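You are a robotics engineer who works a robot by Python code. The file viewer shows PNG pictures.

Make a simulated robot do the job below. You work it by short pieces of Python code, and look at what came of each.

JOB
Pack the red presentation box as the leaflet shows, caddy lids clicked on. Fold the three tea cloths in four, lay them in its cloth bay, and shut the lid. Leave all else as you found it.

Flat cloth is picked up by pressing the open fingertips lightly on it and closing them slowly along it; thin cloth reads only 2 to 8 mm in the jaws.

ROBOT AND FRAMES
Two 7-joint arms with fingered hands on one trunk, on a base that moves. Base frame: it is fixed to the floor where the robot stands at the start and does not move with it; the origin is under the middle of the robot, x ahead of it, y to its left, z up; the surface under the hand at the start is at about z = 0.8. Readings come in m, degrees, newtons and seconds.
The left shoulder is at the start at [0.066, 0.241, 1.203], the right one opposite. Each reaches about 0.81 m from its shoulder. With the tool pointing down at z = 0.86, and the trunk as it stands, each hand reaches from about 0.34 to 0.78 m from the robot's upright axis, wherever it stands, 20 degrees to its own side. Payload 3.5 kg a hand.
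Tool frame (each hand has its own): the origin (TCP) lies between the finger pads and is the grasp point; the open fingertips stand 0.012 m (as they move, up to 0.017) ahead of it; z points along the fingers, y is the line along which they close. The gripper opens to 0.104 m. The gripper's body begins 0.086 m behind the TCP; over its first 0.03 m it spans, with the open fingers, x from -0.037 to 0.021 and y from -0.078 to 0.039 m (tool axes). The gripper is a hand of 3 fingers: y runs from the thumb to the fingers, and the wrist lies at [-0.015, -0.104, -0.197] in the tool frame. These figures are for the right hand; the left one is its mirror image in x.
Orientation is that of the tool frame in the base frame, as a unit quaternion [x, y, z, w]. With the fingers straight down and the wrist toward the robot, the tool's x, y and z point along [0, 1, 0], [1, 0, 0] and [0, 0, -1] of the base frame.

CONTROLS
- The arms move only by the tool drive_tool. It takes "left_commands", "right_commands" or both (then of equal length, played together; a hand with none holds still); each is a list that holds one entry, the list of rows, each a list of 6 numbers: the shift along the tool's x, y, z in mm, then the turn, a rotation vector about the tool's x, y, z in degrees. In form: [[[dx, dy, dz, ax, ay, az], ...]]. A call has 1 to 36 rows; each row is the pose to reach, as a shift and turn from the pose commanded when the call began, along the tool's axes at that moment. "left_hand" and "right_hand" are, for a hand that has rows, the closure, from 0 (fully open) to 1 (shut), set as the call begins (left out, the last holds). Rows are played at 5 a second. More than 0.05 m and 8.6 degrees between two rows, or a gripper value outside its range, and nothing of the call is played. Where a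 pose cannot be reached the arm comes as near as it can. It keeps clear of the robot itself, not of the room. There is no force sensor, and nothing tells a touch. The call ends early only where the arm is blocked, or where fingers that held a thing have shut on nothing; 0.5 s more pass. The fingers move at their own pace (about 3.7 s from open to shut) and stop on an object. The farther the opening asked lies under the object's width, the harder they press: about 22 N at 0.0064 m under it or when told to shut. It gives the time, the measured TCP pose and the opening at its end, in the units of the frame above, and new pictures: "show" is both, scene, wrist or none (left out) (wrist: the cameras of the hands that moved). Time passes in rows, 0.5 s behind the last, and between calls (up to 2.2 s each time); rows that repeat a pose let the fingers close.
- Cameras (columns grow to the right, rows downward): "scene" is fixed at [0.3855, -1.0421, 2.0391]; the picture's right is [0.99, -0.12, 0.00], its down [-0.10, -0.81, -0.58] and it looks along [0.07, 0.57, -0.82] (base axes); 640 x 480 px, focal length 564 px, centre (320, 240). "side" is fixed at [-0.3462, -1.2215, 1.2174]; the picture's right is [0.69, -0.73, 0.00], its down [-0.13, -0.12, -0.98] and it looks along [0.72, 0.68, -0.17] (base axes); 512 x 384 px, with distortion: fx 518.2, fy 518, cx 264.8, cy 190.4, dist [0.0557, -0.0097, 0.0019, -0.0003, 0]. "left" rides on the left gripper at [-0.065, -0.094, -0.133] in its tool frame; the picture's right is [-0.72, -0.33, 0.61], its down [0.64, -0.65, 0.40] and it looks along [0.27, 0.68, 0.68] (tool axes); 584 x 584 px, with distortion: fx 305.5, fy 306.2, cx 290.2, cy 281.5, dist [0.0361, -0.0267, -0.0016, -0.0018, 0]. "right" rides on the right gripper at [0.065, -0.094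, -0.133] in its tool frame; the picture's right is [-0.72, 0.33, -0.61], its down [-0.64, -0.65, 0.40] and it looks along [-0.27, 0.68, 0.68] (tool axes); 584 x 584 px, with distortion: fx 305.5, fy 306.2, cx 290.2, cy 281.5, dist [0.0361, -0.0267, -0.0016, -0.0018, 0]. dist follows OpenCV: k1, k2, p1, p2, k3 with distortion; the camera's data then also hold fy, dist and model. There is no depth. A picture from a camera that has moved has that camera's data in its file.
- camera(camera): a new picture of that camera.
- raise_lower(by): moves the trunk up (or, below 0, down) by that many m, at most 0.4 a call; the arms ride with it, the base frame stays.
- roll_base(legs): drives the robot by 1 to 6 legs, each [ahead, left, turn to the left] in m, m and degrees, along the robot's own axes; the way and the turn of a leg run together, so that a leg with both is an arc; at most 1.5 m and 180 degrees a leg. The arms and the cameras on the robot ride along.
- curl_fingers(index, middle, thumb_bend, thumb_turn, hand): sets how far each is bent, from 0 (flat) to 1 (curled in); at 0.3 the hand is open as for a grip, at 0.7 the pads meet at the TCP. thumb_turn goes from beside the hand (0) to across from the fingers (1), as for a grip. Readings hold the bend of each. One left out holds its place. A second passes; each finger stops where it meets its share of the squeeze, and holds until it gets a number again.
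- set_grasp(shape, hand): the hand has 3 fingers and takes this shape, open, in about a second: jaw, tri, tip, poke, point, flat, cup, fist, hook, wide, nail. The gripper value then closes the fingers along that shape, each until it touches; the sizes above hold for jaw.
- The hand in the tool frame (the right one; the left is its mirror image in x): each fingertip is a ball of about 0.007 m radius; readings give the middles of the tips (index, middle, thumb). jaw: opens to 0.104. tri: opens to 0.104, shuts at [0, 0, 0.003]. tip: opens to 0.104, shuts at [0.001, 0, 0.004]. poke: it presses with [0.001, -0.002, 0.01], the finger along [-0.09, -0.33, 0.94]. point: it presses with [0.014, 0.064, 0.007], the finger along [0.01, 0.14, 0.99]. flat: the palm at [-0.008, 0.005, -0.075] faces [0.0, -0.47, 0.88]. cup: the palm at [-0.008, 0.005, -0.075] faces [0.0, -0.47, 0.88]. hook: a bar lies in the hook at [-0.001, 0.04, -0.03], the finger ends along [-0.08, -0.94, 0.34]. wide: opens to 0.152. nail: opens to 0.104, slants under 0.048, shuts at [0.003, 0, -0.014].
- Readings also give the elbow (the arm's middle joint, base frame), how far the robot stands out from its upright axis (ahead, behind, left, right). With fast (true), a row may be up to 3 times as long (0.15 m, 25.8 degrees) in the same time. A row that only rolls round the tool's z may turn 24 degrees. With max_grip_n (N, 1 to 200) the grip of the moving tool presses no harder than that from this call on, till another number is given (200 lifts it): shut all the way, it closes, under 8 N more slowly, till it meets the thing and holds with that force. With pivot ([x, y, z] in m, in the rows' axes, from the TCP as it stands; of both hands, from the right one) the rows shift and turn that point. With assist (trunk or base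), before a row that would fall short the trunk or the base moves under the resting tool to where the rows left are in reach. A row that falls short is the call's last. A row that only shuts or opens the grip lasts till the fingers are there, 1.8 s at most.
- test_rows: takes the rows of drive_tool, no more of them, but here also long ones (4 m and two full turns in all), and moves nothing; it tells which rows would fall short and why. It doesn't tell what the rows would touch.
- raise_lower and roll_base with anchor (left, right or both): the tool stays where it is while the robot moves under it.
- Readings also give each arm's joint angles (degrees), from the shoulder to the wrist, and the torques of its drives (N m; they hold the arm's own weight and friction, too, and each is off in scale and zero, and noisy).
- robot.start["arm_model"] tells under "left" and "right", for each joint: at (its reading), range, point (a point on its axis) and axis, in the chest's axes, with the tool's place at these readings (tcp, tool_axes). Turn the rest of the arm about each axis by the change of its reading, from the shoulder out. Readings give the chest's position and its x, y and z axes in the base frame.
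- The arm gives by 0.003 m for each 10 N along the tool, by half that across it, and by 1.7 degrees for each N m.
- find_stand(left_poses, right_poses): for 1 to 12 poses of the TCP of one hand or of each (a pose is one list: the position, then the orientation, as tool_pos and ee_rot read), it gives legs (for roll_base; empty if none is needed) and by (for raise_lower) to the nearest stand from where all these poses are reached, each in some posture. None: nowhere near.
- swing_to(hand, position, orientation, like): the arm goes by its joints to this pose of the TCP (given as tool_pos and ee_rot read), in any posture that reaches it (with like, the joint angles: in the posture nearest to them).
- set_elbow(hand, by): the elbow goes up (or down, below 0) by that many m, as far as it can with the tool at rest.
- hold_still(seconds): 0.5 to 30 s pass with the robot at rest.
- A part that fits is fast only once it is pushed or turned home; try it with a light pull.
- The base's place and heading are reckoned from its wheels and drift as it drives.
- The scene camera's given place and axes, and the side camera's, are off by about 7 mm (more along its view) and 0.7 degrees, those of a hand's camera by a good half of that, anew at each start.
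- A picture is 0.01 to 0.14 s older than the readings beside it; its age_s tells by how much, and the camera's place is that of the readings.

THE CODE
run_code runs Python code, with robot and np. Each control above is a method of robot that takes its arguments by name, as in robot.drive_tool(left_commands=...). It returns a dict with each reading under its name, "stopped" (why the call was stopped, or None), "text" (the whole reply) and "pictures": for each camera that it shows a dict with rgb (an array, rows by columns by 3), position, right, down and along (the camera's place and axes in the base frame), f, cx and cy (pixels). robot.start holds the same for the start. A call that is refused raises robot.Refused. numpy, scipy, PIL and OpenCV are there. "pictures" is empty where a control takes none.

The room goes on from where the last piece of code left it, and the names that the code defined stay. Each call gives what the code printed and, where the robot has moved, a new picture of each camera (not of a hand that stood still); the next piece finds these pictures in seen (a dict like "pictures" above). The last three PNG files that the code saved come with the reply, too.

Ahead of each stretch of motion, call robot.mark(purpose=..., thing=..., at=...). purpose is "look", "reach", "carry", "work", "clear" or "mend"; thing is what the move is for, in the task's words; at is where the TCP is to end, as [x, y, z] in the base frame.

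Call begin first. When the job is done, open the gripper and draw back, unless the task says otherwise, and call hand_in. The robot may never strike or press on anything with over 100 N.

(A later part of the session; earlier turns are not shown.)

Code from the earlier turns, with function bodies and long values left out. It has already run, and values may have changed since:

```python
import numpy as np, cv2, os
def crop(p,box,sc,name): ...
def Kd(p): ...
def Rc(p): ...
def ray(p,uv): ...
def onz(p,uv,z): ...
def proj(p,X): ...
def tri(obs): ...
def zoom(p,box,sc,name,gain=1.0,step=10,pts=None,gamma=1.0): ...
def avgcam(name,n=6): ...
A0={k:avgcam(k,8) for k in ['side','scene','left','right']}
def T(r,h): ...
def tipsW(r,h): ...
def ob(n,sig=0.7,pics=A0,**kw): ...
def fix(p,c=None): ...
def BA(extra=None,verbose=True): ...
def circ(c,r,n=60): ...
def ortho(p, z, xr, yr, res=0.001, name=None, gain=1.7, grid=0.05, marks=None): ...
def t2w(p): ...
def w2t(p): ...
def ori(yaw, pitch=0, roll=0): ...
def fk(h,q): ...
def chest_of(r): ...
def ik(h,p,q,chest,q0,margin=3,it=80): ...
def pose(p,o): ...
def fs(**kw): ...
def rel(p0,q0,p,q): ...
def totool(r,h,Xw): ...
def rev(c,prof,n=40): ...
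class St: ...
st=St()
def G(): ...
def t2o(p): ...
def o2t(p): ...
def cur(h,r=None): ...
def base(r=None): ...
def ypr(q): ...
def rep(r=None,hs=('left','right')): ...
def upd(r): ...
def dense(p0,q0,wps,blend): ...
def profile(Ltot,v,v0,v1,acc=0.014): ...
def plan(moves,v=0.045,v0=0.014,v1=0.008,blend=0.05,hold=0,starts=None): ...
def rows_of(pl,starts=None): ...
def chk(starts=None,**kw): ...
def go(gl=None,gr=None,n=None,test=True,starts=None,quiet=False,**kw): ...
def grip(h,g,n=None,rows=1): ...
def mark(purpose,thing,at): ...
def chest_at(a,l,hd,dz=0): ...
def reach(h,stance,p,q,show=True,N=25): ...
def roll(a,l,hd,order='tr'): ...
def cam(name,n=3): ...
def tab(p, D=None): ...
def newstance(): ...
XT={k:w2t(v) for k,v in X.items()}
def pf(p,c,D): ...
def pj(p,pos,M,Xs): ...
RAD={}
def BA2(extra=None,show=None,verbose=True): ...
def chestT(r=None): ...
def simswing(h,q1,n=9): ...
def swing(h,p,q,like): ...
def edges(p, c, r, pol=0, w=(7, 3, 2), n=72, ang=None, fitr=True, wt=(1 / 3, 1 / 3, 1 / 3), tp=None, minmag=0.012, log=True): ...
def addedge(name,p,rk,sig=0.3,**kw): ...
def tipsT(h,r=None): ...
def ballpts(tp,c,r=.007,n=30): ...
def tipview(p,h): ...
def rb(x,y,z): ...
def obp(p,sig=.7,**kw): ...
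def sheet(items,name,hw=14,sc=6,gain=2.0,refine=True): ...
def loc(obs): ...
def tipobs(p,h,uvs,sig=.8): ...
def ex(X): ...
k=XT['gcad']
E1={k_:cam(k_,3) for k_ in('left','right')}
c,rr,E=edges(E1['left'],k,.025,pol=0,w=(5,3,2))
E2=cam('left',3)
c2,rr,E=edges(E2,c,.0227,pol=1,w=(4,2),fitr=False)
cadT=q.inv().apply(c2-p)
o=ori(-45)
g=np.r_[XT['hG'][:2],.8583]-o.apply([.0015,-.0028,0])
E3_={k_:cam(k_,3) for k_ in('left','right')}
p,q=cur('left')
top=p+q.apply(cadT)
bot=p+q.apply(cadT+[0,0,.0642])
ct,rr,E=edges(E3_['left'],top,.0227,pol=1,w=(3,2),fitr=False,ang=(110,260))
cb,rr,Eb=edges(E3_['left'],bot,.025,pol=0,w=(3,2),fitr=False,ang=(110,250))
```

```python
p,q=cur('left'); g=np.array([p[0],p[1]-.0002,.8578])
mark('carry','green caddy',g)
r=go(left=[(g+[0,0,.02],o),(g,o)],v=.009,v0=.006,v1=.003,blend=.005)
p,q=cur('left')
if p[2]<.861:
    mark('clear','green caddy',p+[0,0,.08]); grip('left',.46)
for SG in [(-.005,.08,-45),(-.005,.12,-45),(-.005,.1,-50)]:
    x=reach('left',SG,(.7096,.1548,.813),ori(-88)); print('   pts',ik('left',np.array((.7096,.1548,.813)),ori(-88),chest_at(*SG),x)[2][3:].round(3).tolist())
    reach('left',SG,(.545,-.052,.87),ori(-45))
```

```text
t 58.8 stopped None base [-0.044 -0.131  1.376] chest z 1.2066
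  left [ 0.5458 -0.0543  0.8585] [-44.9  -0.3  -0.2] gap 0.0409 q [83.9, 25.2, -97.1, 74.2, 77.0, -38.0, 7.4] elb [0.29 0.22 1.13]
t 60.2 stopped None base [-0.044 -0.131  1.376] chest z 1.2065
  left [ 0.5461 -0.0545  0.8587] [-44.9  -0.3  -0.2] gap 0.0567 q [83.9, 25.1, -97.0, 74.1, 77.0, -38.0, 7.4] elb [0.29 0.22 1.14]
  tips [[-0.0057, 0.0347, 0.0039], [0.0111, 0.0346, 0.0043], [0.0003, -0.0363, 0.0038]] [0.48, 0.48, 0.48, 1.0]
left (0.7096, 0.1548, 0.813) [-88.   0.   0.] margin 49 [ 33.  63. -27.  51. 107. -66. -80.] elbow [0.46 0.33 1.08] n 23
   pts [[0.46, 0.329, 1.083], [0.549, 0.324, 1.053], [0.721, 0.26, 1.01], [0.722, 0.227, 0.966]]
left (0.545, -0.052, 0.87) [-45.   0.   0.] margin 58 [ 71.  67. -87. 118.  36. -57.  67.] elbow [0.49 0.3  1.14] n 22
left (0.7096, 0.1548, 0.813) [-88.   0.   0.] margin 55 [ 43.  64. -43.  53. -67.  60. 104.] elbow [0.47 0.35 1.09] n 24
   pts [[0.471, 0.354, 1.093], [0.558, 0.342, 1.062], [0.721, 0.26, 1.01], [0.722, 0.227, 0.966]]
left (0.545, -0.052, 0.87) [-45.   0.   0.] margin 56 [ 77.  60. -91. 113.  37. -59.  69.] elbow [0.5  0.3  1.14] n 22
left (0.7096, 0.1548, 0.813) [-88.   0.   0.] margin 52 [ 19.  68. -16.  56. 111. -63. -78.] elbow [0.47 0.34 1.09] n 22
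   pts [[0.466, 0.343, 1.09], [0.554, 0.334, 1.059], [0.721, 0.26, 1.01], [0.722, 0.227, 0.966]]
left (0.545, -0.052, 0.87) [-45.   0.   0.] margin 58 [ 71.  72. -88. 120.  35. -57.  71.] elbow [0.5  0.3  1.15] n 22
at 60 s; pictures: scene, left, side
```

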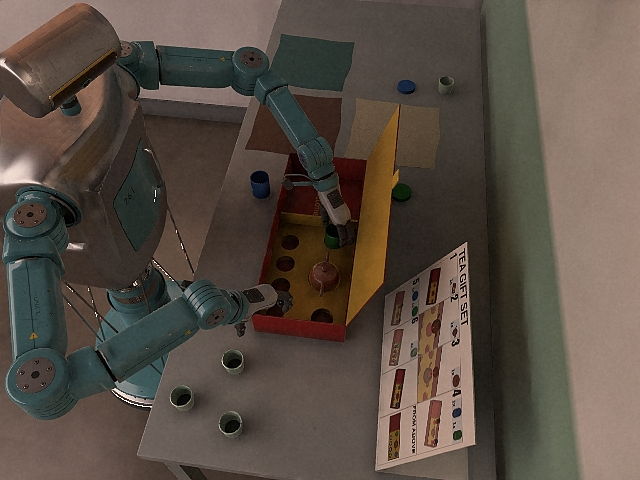

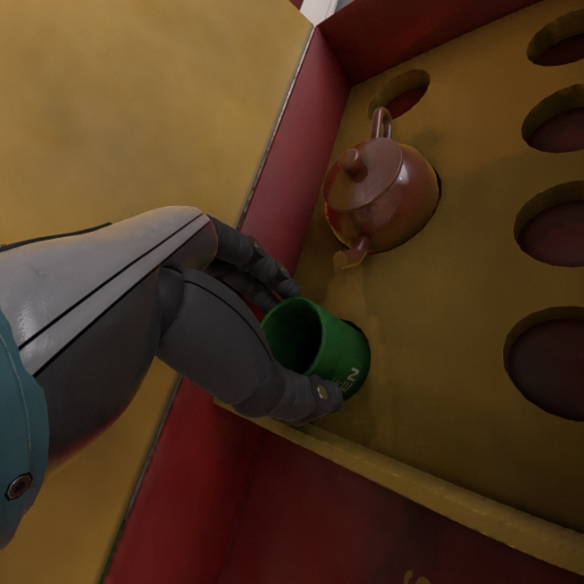

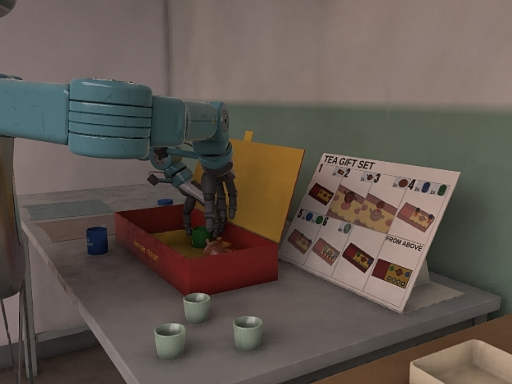

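```python
p,q=cur('left'); pr,qr=cur('right'); k=XT['bcad']; o=ori(60)
WL=[(p+[-.003,0,.11],q),((.42,.22,.985),q),(rb(.346,.646,.95),ori(base()[2]-42))]
WR=[((.36,-.05,.975),ori(55)),((k[0],k[1]-.015,.955),o),((k[0],k[1],.905),o)]
chk(left=WL,right=WR+[((k[0],k[1],.854),o)])
mark('reach','blue caddy',(k[0],k[1],.854))
r=go(left=WL,right=WR,gr=.28,blend=.045,v0=.012)
F1={k_:cam(k_,3) for k_ in('left','right','scene')}
c,rr,E=edges(F1['right'],k,.0227,pol=1,w=(5,3,2),fitr=False); print(c.round(4),rr,len(E))
zoom(F1['right'],(150,260,350,460),5,'a.png',3,step=10,pts=np.vstack([E,proj(tab(F1['right']),circ((c[0],c[1],.8),.025))]))
```

```text
rows 20 every row is in reach
left fingertips at the last pose, as now bent (base frame): [[0.4, 0.418, 0.945], [0.414, 0.427, 0.945], [0.364, 0.48, 0.945]]
right fingertips at the last pose, as now bent (base frame): [[0.34, 0.078, 0.85], [0.352, 0.066, 0.85], [0.27, -0.001, 0.851]]
t 64.5 stopped None base [-0.044 -0.131  1.376] chest z 1.2062
  left [0.2852 0.5223 0.9488] [-40.8   0.4   0. ] gap 0.0567 q [82.9, 93.2, -91.0, 56.7, 137.7, -73.8, -89.3] elb [0.02 0.41 1.2 ]
  right [0.315  0.1033 0.9054] [59.8  0.   0.3] gap 0.0766 q [79.5, -12.7, -93.2, 85.3, 46.8, -61.8, 46.9] elb [ 0.3  -0.27  1.11]
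[0.3125 0.1037 0.8641] 0.0227 68
at 65 s; pictures: scene, right, left, side, a.png
```

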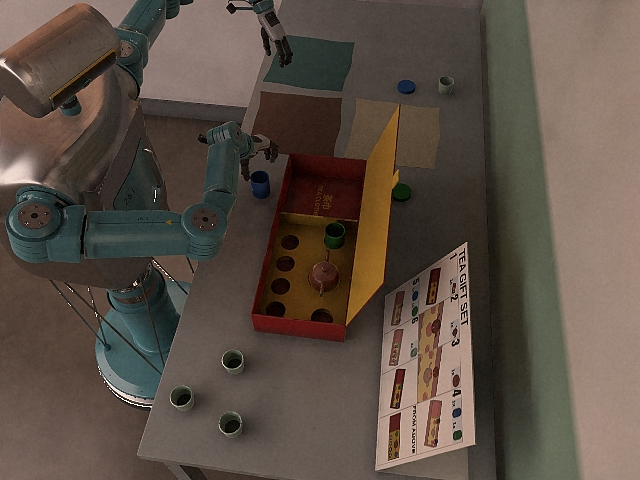

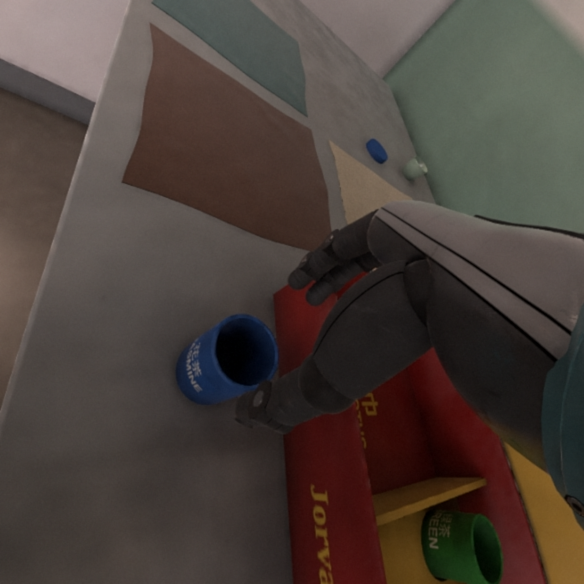

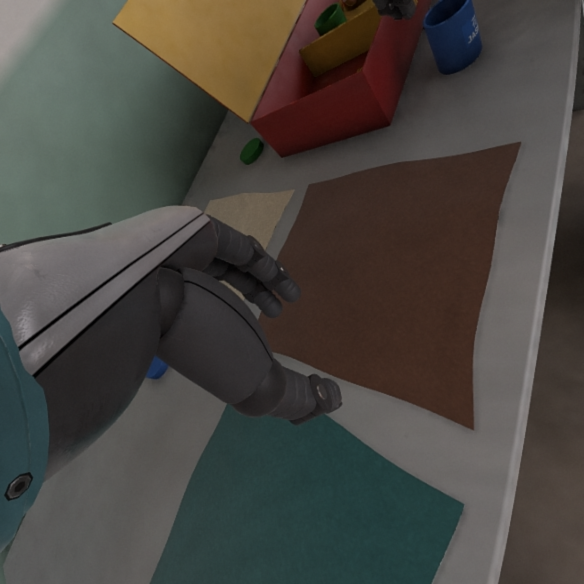

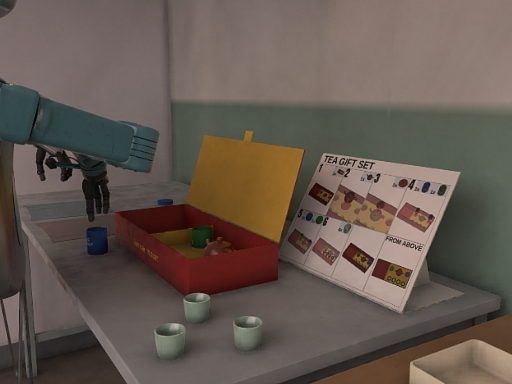

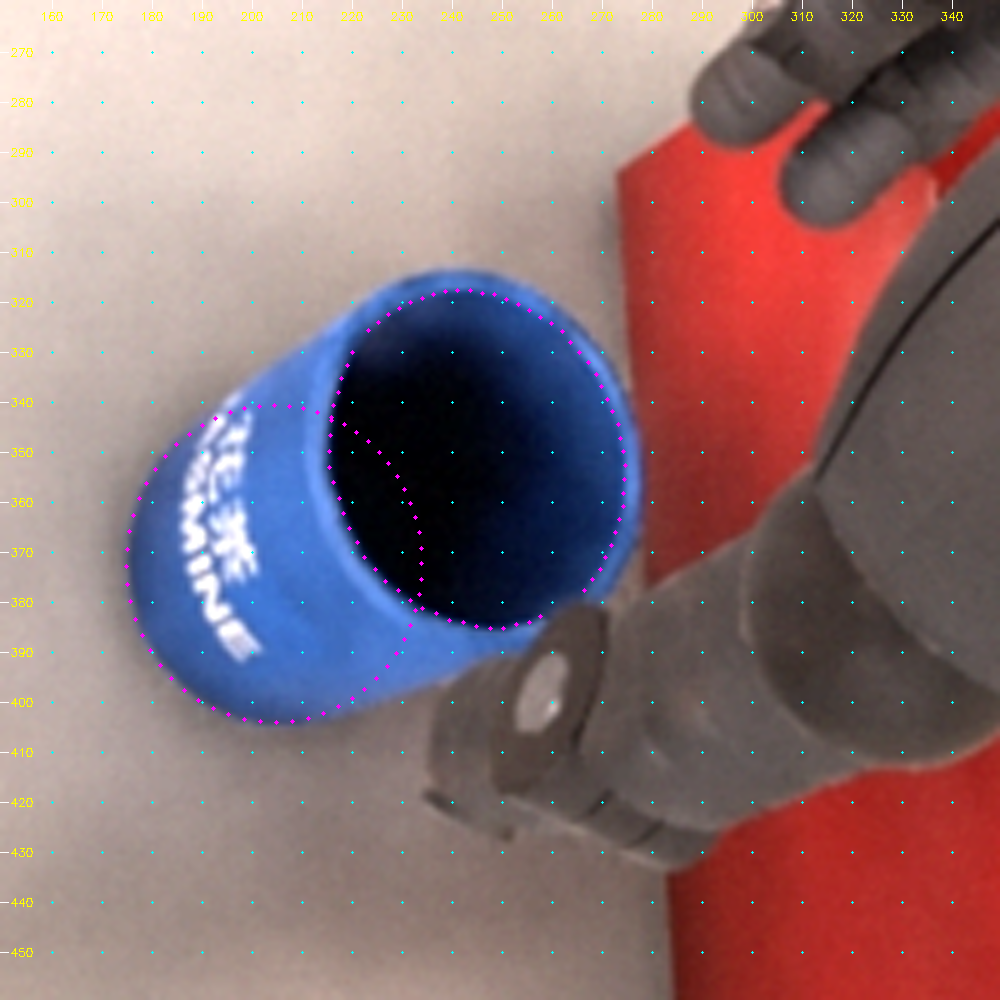

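```python
XT['bcad']=c.copy(); o=ori(60); g=np.r_[c[:2],.854]-o.apply([-.0015,-.003,0])
mark('reach','blue caddy',g)
go(right=[(g+[0,0,.03],o),(g,o)],v=.025,v1=.006,blend=.015)
r=grip('right',.7,n=12)
F2=cam('right',3); p,q=cur('right')
c2,rr,E=edges(F2,c,.0227,pol=1,w=(4,2),fitr=False,ang=(110,270)); cadT=q.inv().apply(c2-p); print(c2.round(4),cadT.round(4),len(E))
assert .035<r['right_finger_gap']<.055 and np.abs(cadT[:2]).max()<.006
o=ori(22); g=np.r_[XT['hB'][:2],.8583]-o.apply([cadT[0],cadT[1],0])
mark('carry','blue caddy',g)
r=go(right=[(p+[0,0,.11],q),((g[0]-.008,g[1]+.01,.965),o),(g+[0,0,.028],o)],blend=.035,v=.045,v0=.01)
F3=cam('right',3)
p,q=cur('right'); top=p+q.apply(cadT); bot=p+q.apply(cadT+[0,0,.0642])
ct,rr,E=edges(F3,top,.0227,pol=1,w=(3,2),fitr=False,ang=(70,230)); print('top',ct.round(4),top.round(4),len(E))
cb,rr,Eb=edges(F3,bot,.025,pol=0,w=(3,2),fitr=False,ang=(90,230)); print('bottom',cb.round(4),bot.round(4),len(Eb), 'hole',XT['hB'].round(4))
for n in('h2','h3','h4'): print(n,(edges(F3,XT[n],RAD['hc'],pol=1,w=(4,2),fitr=False)[0]-XT[n]).round(4))
zoom(F3,(170,260,350,440),5,'a.png',3,step=0,pts=np.vstack([E,Eb,proj(tab(F3),circ(XT['hB'],.027))]))
```

```text
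t 66.0 stopped None base [-0.044 -0.131  1.376] chest z 1.2057
  right [0.3129 0.107  0.8535] [59.8 -0.1 -0.3] gap 0.0766 q [68.7, -13.7, -92.2, 80.0, 37.9, -61.0, 41.9] elb [ 0.27 -0.27  1.07]
t 67.5 stopped None base [-0.044 -0.131  1.376] chest z 1.2057
  right [0.3127 0.107  0.8535] [59.8 -0.1 -0.3] gap 0.0416 q [68.7, -13.7, -92.2, 80.0, 37.9, -60.9, 41.9] elb [ 0.27 -0.27  1.07]
  tips [[0.0065, 0.0269, 0.0034], [-0.0106, 0.0271, 0.004], [0.0003, -0.0325, 0.0027]] [0.54, 0.54, 0.53, 1.0]
[0.3132 0.1041 0.8641] [-0.002  -0.0022 -0.0106] 38
t 71.4 stopped None base [-0.044 -0.131  1.376] chest z 1.2062
  right [ 0.548  -0.2812  0.885 ] [22.2 -0.2 -0.2] gap 0.0418 q [75.2, 38.6, -80.4, 90.2, 51.3, -54.7, 37.4] elb [ 0.27 -0.54  1.11]
top [ 0.5466 -0.2837  0.8956] [ 0.5467 -0.2838  0.8956] 57
bottom [ 0.5464 -0.2821  0.8314] [ 0.5466 -0.284   0.8314] 67 hole [ 0.5454 -0.2843  0.8208]
Traceback (most recent call last):
  File "code45", line 16, in <module>
    for n in('h2','h3','h4'): print(n,(edges(F3,XT[n],RAD['hc'],pol=1,w=(4,2),fitr=False)[0]-XT[n]).round(4))
                                       ~~~~~^^^^^^^^^^^^^^^^^^^^^^^^^^^^^^^^^^^^^^^^^^^^^
  File "code19", line 17, in edges
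    E=Q[np.arange(len(t)),j][ok]; Wp=onz(tp,E,c[2])[:,:2]; sc=np.linalg.norm(c-tp['position'])/p['f']
                                     ~~~^^^^^^^^^^^
  File "code2", line 16, in onz
    v=ray(p,uv); o=np.array(p['position'])
  File "code2", line 11, in ray
    n=cv2.undistortPoints(np.array(uv,float).reshape(-1,1,2),K,d).reshape(-1,2)
      ~~~~~~~~~~~~~~~~~~~^^^^^^^^^^^^^^^^^^^^^^^^^^^^^^^^^^^^^^^^
cv2.error: OpenCV(4.12.0) /io/opencv/modules/calib3d/src/undistort.dispatch.cpp:347: error: (-215:Assertion failed) CV_IS_MAT(_src) && CV_IS_MAT(_dst) && (_src->rows == 1 || _src->cols == 1) && (_dst->rows == 1 || _dst->cols == 1) && _src->cols + _src->rows - 1 == _dst->rows + _dst->cols - 1 && (CV_MAT_TYPE(_src->type) == CV_32FC2 || CV_MAT_TYPE(_src->type) == CV_64FC2) && (CV_MAT_TYPE(_dst->type) == CV_32FC2 || CV_MAT_TYPE(_dst->type) == CV_64FC2) in function 'cvUndistortPointsInternal'
at 71 s; pictures: scene, right, side
```

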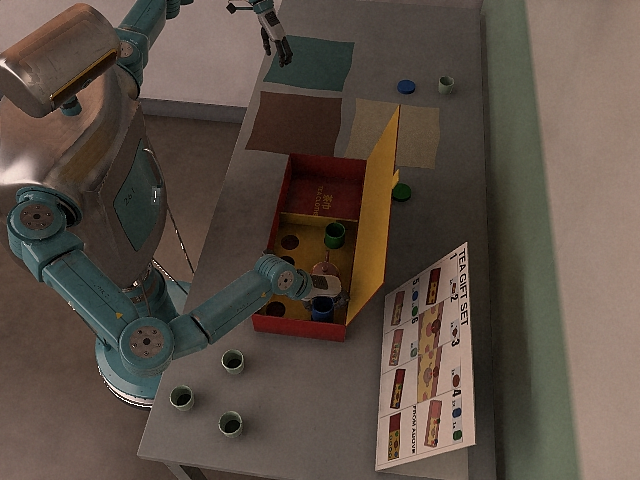

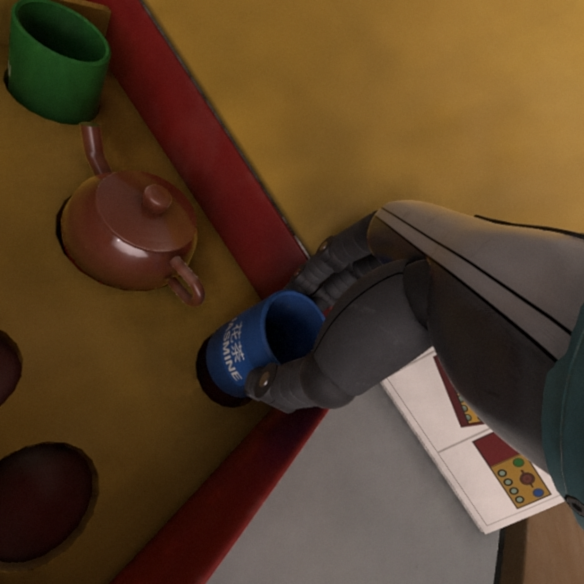

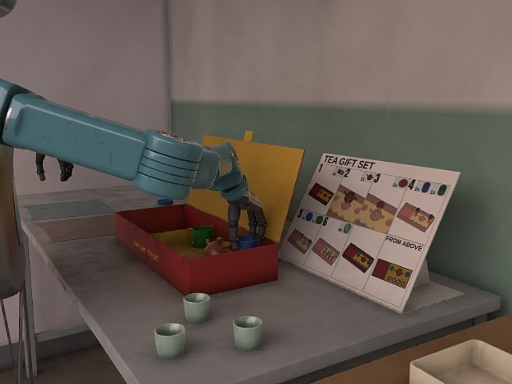

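```python
print((edges(F3,XT['h4'],RAD['hc'],pol=1,w=(4,2),fitr=False)[0]-XT['h4']).round(4))
ch,rr,Eh=edges(F3,XT['hB'],RAD['hC'],pol=1,w=(3,2),fitr=False,ang=(110,220)); print(ch.round(4),len(Eh))
zoom(F3,(170,260,350,440),5,'a.png',3,step=0,pts=np.vstack([E,Eb,proj(tab(F3),circ(XT['hB'],.027))]))
```

```text
[ 0.0004 -0.0003  0.    ]
[ 0.5448 -0.2848  0.8208] 72
at 71 s; pictures: a.png
```

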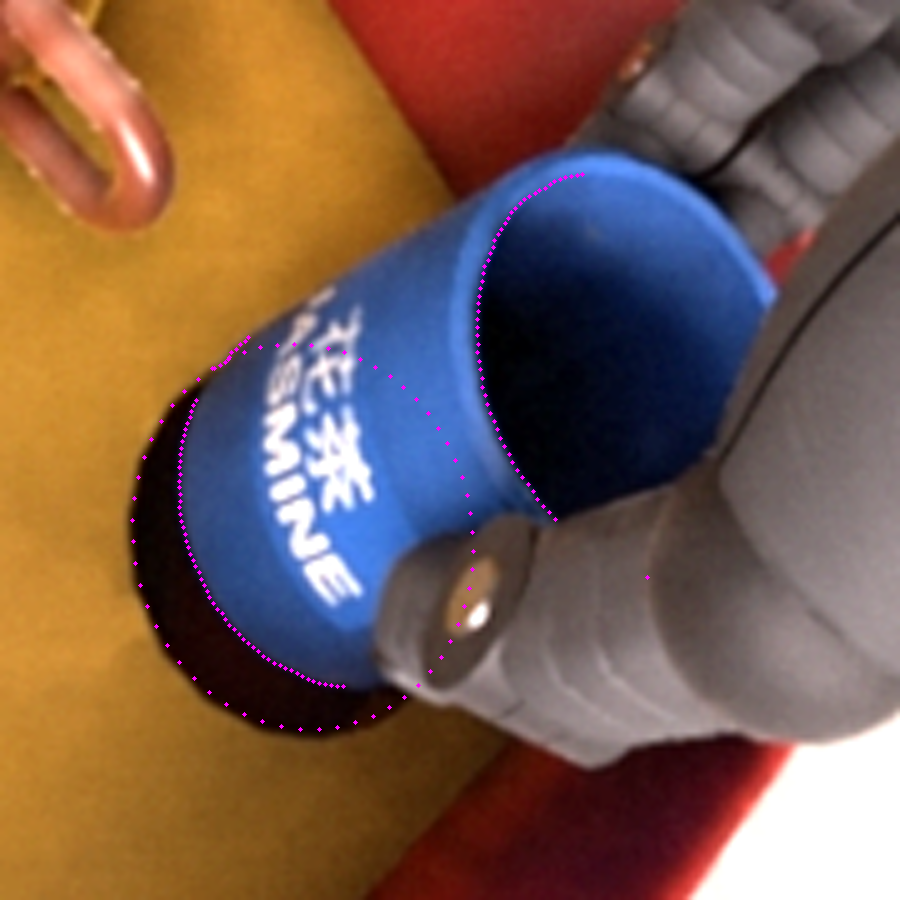

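```python
p,q=cur('right'); g=np.array([p[0]-.0013,p[1]-.0021,.8572])
mark('carry','blue caddy',g)
r=go(right=[(g+[0,0,.023],o),(g,o)],v=.009,v0=.006,v1=.003,blend=.003)
p,q=cur('right')
assert p[2]<.8605
mark('clear','blue caddy',rb(.47,-.18,.98)); grip('right',.47)
r=go(right=[(p+[-.002,0,.09],q),(rb(.47,-.18,.98),ori(22))],blend=.035)
F4={k_:cam(k_,3) for k_ in('right','scene','side')}
for n,k in(('G',XT['hG']),('B',XT['hB'])):
    c,rr,E=edges(F4['right'],(k[0],k[1],.868),.0227,pol=1,w=(4,2),fitr=False); print(n,c.round(4),len(E)); XT['cad'+n]=c
zoom(F4['right'],(60,60,360,360),3,'a.png',2.5,step=0,pts=proj(tab(F4['right']),np.vstack([circ(XT['cadG'],.0227),circ(XT['cadB'],.0227)])))
```

```text
t 72.8 stopped None base [-0.044 -0.131  1.376] chest z 1.2065
  right [ 0.5459 -0.2823  0.8598] [22.2  0.6  0.2] gap 0.0418 q [73.0, 38.6, -82.2, 88.7, 48.8, -50.3, 38.6] elb [ 0.26 -0.53  1.1 ]
t 74.3 stopped None base [-0.044 -0.131  1.376] chest z 1.2064
  right [ 0.5465 -0.2831  0.8569] [22.2  0.2  0.3] gap 0.0573 q [72.9, 38.4, -82.3, 88.2, 49.1, -50.3, 38.5] elb [ 0.26 -0.53  1.1 ]
  tips [[0.0056, 0.0356, 0.0039], [-0.011, 0.0379, 0.0031], [0.0003, -0.036, 0.0037]] [0.49, 0.47, 0.48, 1.0]
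t 76.5 stopped None base [-0.044 -0.131  1.376] chest z 1.2065
  right [ 0.4302 -0.2991  0.981 ] [21.6  0.   0. ] gap 0.0561 q [80.7, 55.6, -76.1, 125.9, 54.1, -71.3, 51.9] elb [ 0.22 -0.6   1.16]
G [ 0.5506 -0.0519  0.868 ] 71
B [ 0.5534 -0.2853  0.868 ] 57
at 77 s; pictures: scene, right, side, a.png
```

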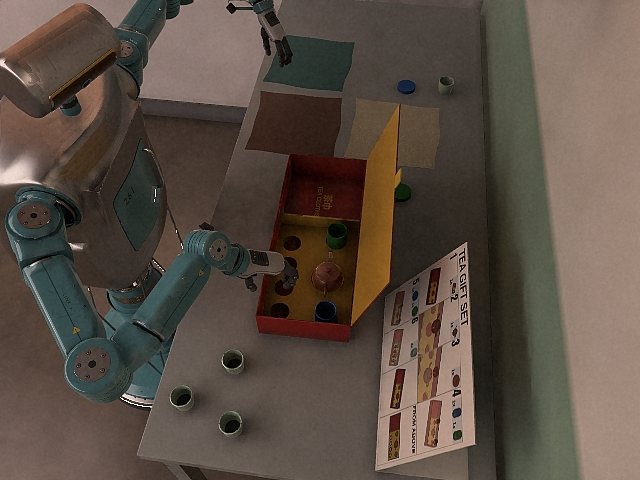

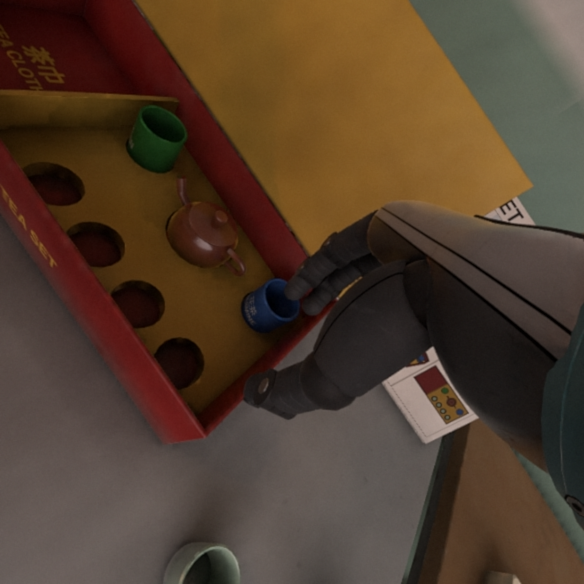

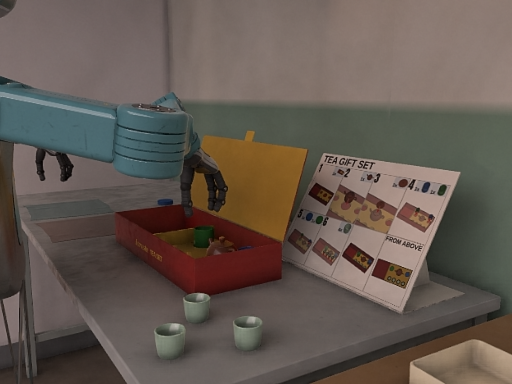

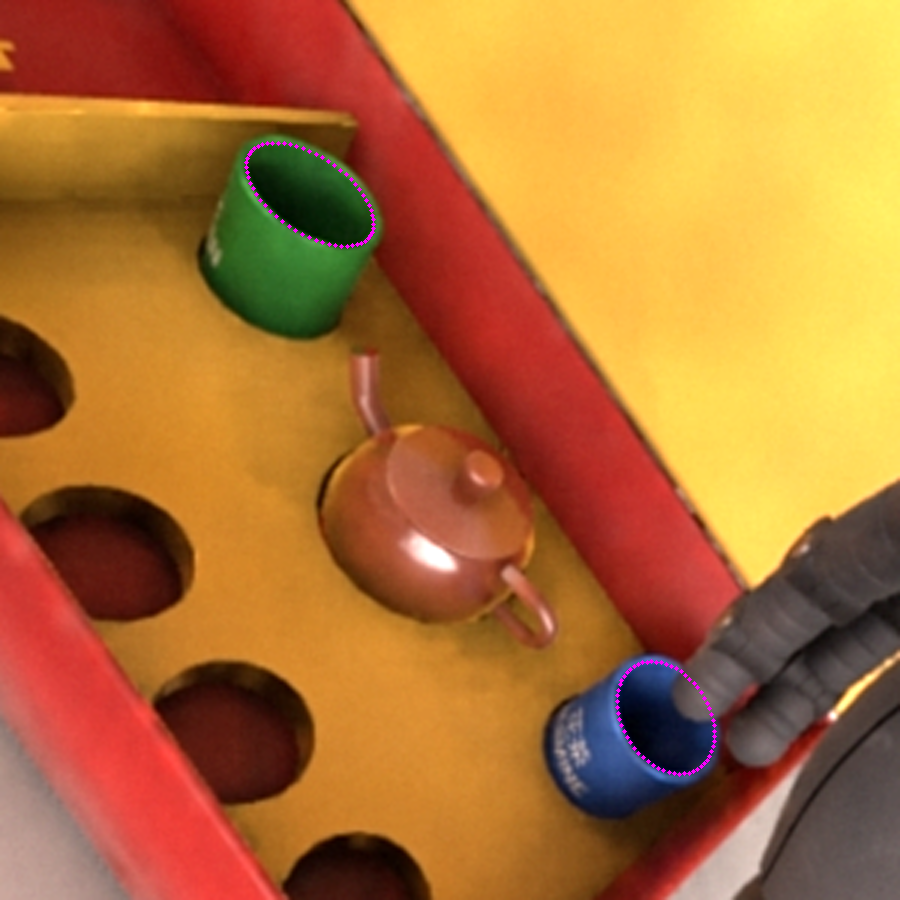

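```python
BOXK=['FL','FR','BL','BR','BRb','LL','LR','TL','TR','DB','h1','h2','h3','h4','hG','hB','hP']
def movebox(src,dst):
    src=np.array(src)[:,:2];dst=np.array(dst)[:,:2]; a=src-src.mean(0);b=dst-dst.mean(0)
    th=np.arctan2((a[:,0]*b[:,1]-a[:,1]*b[:,0]).sum(),(a*b).sum()); M=np.array([[np.cos(th),-np.sin(th)],[np.sin(th),np.cos(th)]])
    print('box shift',(dst.mean(0)-src.mean(0)).round(4),np.degrees(th).round(2),'res',(a@M.T-b).round(4).tolist())
    for k in BOXK: XT[k]=np.r_[M@(XT[k][:2]-src.mean(0))+dst.mean(0),XT[k][2]]
src=[];dst=[]
for n in('h1','h2','h3','h4'):
    c,rr,E=edges(F4['right'],XT[n]+[.006,0,0],RAD['hc'],pol=1,w=(4,2,2),fitr=False,ang=(-110,110)); src.append(XT[n]);dst.append(c)
movebox(src,dst)
for k in BOXK: print(k,XT[k].round(4))
o_=sheet([(F4['right'],n) for n in('FR','LR','DB')]+[(F4['scene'],n) for n in('FL','FR','BR','BL','LL','LR')],'a.png')
```

```text
box shift [ 0.008  -0.0024] 1.27 res [[0.0, 0.0001], [0.0, -0.0], [-0.0, -0.0], [0.0, -0.0001]]
FL [0.384  0.1849 0.8861]
FR [ 0.3971 -0.3324  0.8864]
BL [0.6028 0.1894 0.8859]
BR [ 0.6144 -0.3268  0.8855]
BRb [ 0.616  -0.3259  0.8   ]
LL [0.6715 0.1927 1.0954]
LR [ 0.6833 -0.3275  1.096 ]
TL [ 0.6863 -0.0495  1.1223]
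TR [ 0.6868 -0.085   1.1222]
DB [ 0.6031 -0.0057  0.8596]
h1 [ 0.4345 -0.0753  0.8205]
h2 [ 0.4358 -0.1437  0.8207]
h3 [ 0.4375 -0.2118  0.8206]
h4 [ 0.439  -0.28    0.8208]
hG [ 0.55   -0.0517  0.8209]
hB [ 0.5558 -0.2841  0.8208]
hP [ 0.543  -0.1703  0.8207]
at 77 s; pictures: a.png
```

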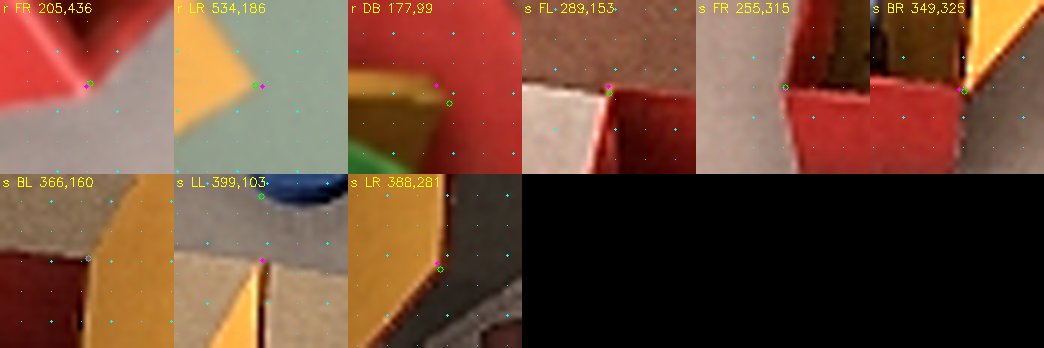

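```python
mark('reach','green caddy lid',(.7096,.1548,.813))
r=roll(-.010,.10,-46,order='arc'); newstance()
G1={k:cam(k,3) for k in('left','right','scene')}
```

```text
[[-0.0577, 0.2335, -47.3759]]
t 79.5 stopped None base [-1.0000e-02  9.6000e-02 -4.7224e+01] chest z 1.2065
  left [0.7021 0.2838 0.9487] [-89.1   0.3   0.2] gap 0.0567 q [82.9, 93.2, -91.0, 56.8, 137.6, -73.7, -89.2] elb [0.44 0.41 1.2 ]
  right [ 0.1829 -0.3692  0.9808] [-26.8  -0.1   0. ] gap 0.0561 q [80.7, 55.5, -76.1, 125.8, 54.3, -71.3, 51.7] elb [-0.19 -0.41  1.15]
at 79 s; pictures: scene, right, left, side
```

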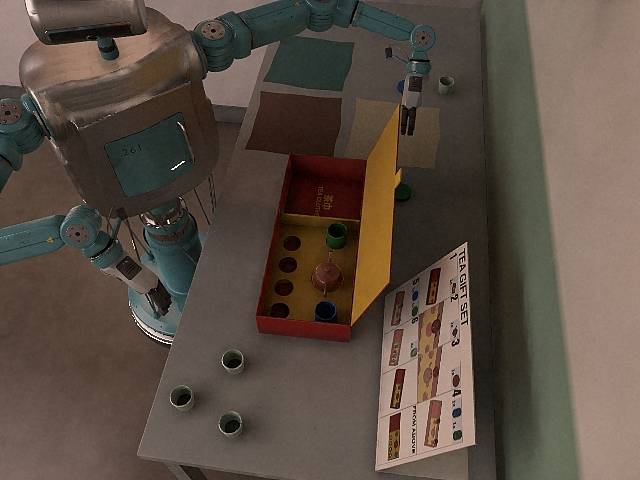

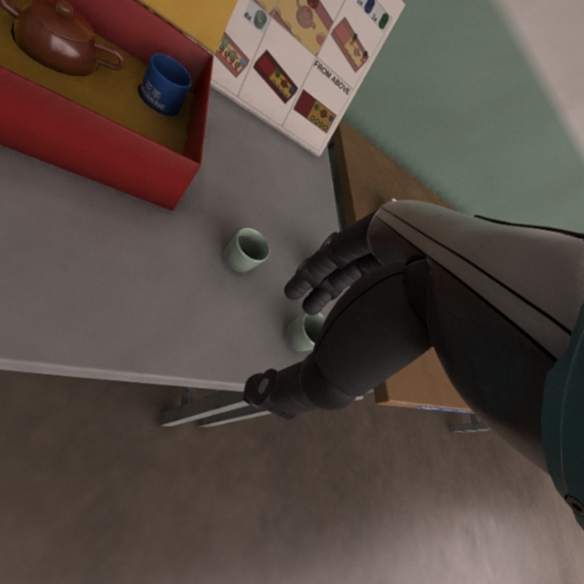

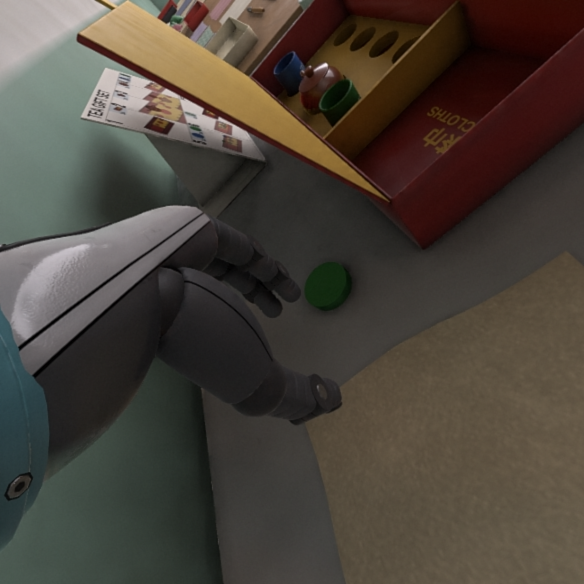

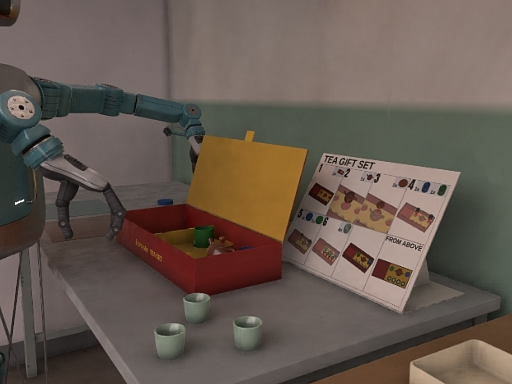

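```python
XT['BLb']=np.r_[XT['BL'][:2],.8]; XT['FRb']=np.r_[XT['FR'][:2],.8]; BOXK+=['BLb','FRb']
XT['be3']=onz(tab(A0['left']),(401.7,399.5),.801)
loc([(G1['left'],'BLb',(423,249)),(G1['left'],'LL',(79,35)),(G1['left'],'be3',(569,253)),(G1['right'],'FRb',(173,210)),(G1['right'],'FR',(199,165)),(G1['right'],'cup1',(253,244)),(G1['right'],'BR',(214,55))])
o_=sheet([(G1['left'],n) for n in('BLb','BL','LL','LR','be3','DB')]+[(G1['right'],n) for n in('FRb','FR','BR','cup1')],'a.png')
c,rr,E=edges(G1['left'],XT['glid'],.0295,pol=0,w=(4,2),ang=(-130,70),fitr=False); print(c.round(4),XT['glid'].round(4),len(E))
zoom(G1['left'],(280,240,380,340),9,'b.png',3,step=0,pts=proj(tab(G1['left']),np.vstack([circ(c,.0295),circ((c[0],c[1],.8),.0295)])))
rep()
```

```text
D [-23.5  17.5] -0.14 res [-0.3  0.1 -0.8 -3.7 -2.6 -1.1 -1.8  0.2  0.4 -1.3 -0.8  0.1 -2.  -0.3] base [-1.0000e-02  9.5000e-02 -4.6831e+01]
[0.7089 0.1517 0.8132] [0.7091 0.1519 0.8132] 67
t 79.5 stopped None base [-1.0000e-02  9.5000e-02 -4.6831e+01] chest z 1.2065
  left [0.7006 0.2874 0.9487] [-88.7   0.3   0.2] gap 0.0567 q [82.9, 93.2, -91.0, 56.8, 137.6, -73.7, -89.2] elb [0.44 0.41 1.2 ]
  right [ 0.1859 -0.3692  0.9808] [-26.4  -0.1   0. ] gap 0.0561 q [80.7, 55.5, -76.1, 125.8, 54.3, -71.3, 51.7] elb [-0.18 -0.41  1.15]
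at 79 s; pictures: a.png, b.png
```

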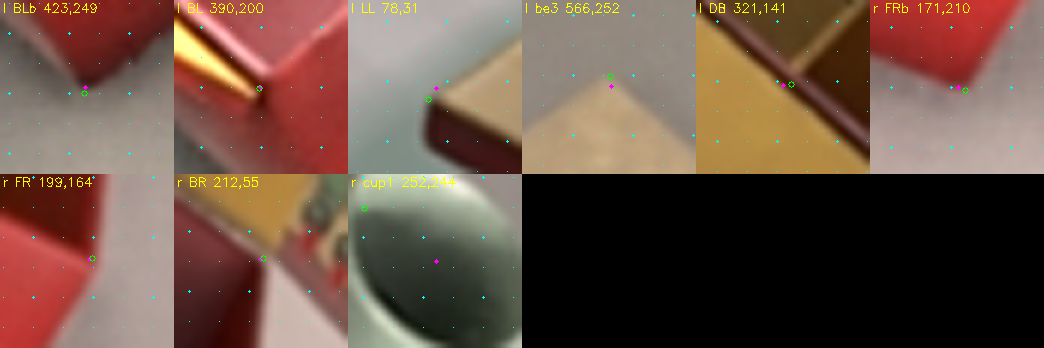

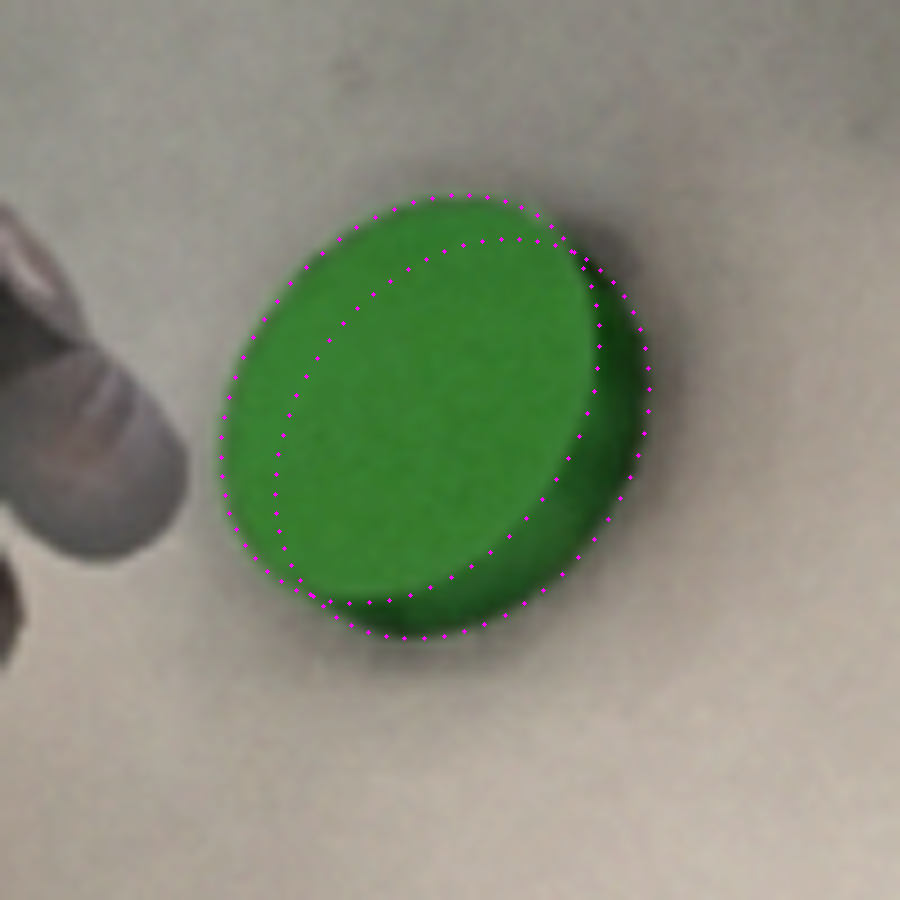

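```python
XT['glid']=c.copy(); o=ori(-88); g=np.r_[c[:2],.8125]-o.apply([.0018,-.003,0])
W=[(g+[0,.02,.065],o),(g+[0,0,.035],o)]
chk(left=W+[(g,o)],blend=.02)
mark('reach','green caddy lid',g)
r=go(left=W,gl=.24,blend=.02,v=.035)
G2={k:cam(k,3) for k in('left','scene')}
c,rr,E=edges(G2['left'],XT['glid'],.029,pol=0,w=(4,2),ang=(-130,70),fitr=False); print(c.round(4),XT['glid'].round(4),len(E))
zoom(G2['left'],(270,290,400,420),7,'b.png',3,step=0,pts=proj(tab(G2['left']),np.vstack([circ(c,.029),circ((c[0],c[1],.8),.029)])))
```

```text
rows 8 every row is in reach
left fingertips at the last pose, as now bent (base frame): [[0.684, -0.056, 0.808], [0.7, -0.059, 0.808], [0.706, 0.012, 0.809]]
t 81.4 stopped None base [-1.0000e-02  9.5000e-02 -4.6831e+01] chest z 1.2065
  left [0.7072 0.1487 0.8471] [-88.3   0.1   0. ] gap 0.0811 q [72.8, 76.4, -93.3, 58.3, 142.0, -52.7, -84.5] elb [0.48 0.34 1.16]
[0.7094 0.1518 0.8132] [0.7089 0.1517 0.8132] 52
at 81 s; pictures: scene, left, side, b.png
```

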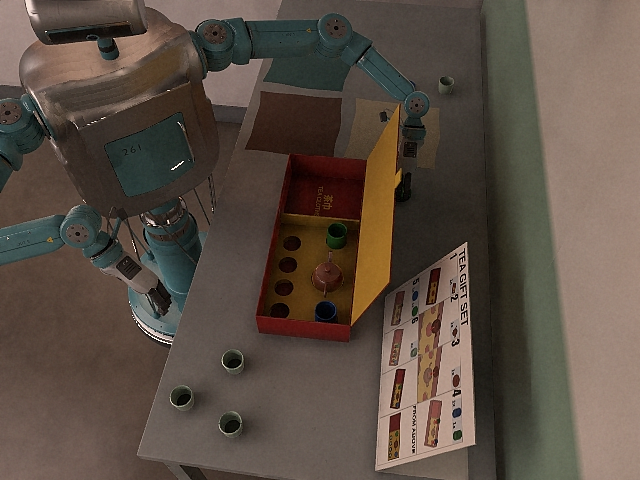

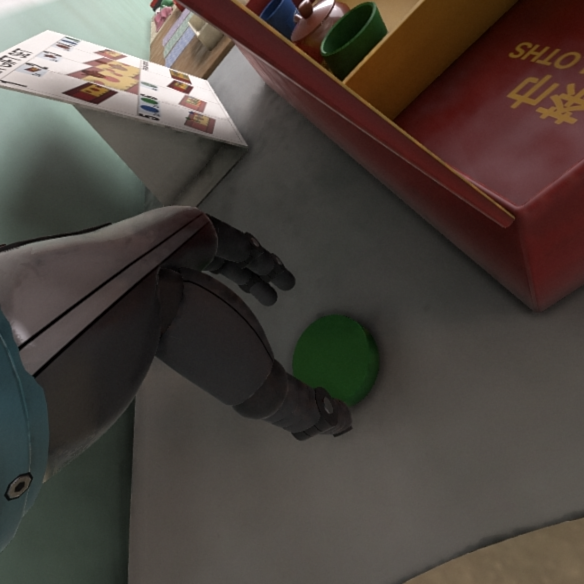

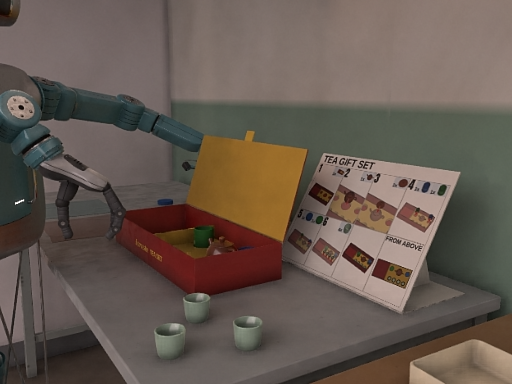

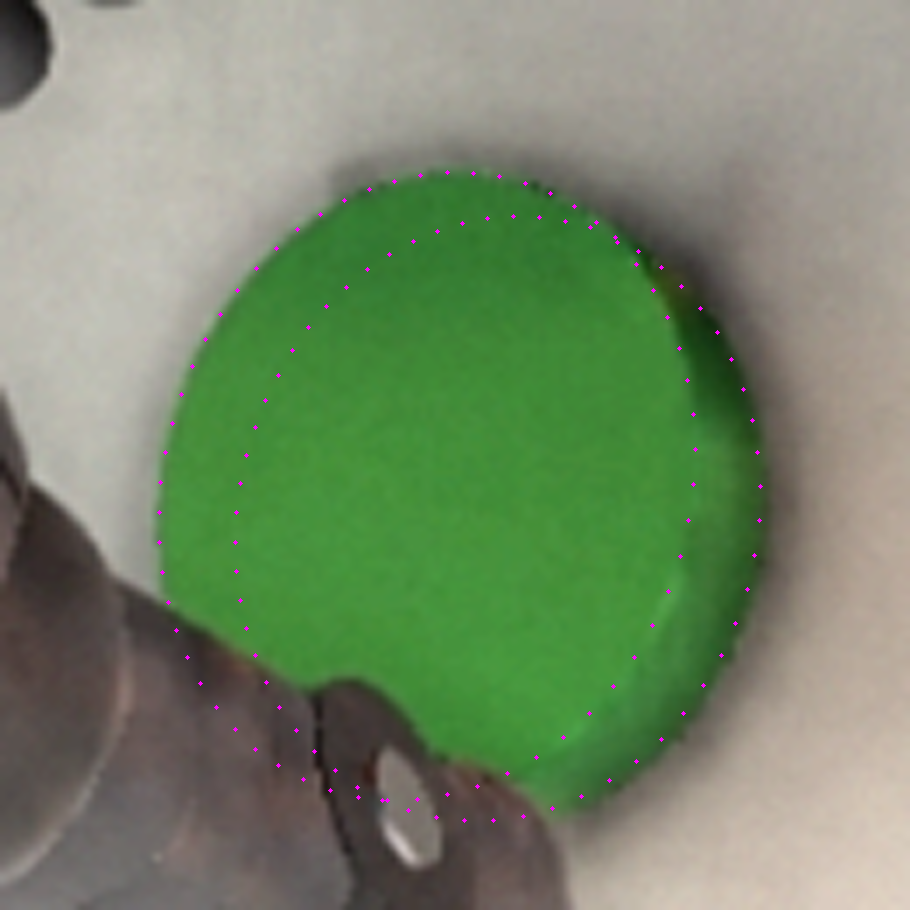

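```python
XT['glid']=c.copy(); g=np.r_[c[:2],.8125]-o.apply([.0018,-.003,0])
mark('reach','green caddy lid',g)
tq0=st.r['left_joint torques']
r=go(left=[(g,o)],v=.012,v0=.008,v1=.004); print(tq0,r['left_joint torques'])
r=grip('left',.62,n=18)
G3=cam('left',3); p,q=cur('left')
c2,rr,E=edges(G3,c,.029,pol=0,w=(4,2),ang=(-170,30),fitr=False); print(c2.round(4),len(E)); 
cb,rr,Eb=edges(G3,(c2[0],c2[1],.8),.029,pol=0,w=(3,2),ang=(110,230),fitr=False); print(cb.round(4),len(Eb))
clT=q.inv().apply(c2-p); print(clT)
zoom(G3,(240,270,380,410),7,'b.png',3,step=0,pts=np.vstack([E,Eb,proj(tab(G3),circ(c2,.029,30))]))
```

```text
t 82.7 stopped None base [-1.0000e-02  9.5000e-02 -4.6831e+01] chest z 1.2065
  left [0.7076 0.1489 0.8131] [-87.7   0.2   0. ] gap 0.0811 q [66.9, 72.4, -91.9, 52.7, 146.7, -51.1, -89.7] elb [0.48 0.33 1.14]
[10.61, 4.6, 4.79, -1.49, 0.4, -0.05, -0.09] [11.09, 5.09, 4.13, -1.82, 0.24, -0.12, -0.08]
t 84.1 stopped None base [-1.0000e-02  9.5000e-02 -4.6831e+01] chest z 1.2065
  left [0.7075 0.1489 0.813 ] [-87.7   0.1   0. ] gap 0.0496 q [66.9, 72.5, -91.9, 52.7, 146.7, -51.1, -89.7] elb [0.48 0.33 1.14]
  tips [[-0.0058, 0.0312, 0.0043], [0.0123, 0.0307, 0.0043], [0.0002, -0.0351, 0.0029]] [0.51, 0.51, 0.5, 1.0]
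[0.7103 0.1492 0.8132] 44
[0.7099 0.1502 0.8   ] 50
[ 0.00288893 -0.00018881 -0.00021445]
at 84 s; pictures: scene, left, side, b.png
```

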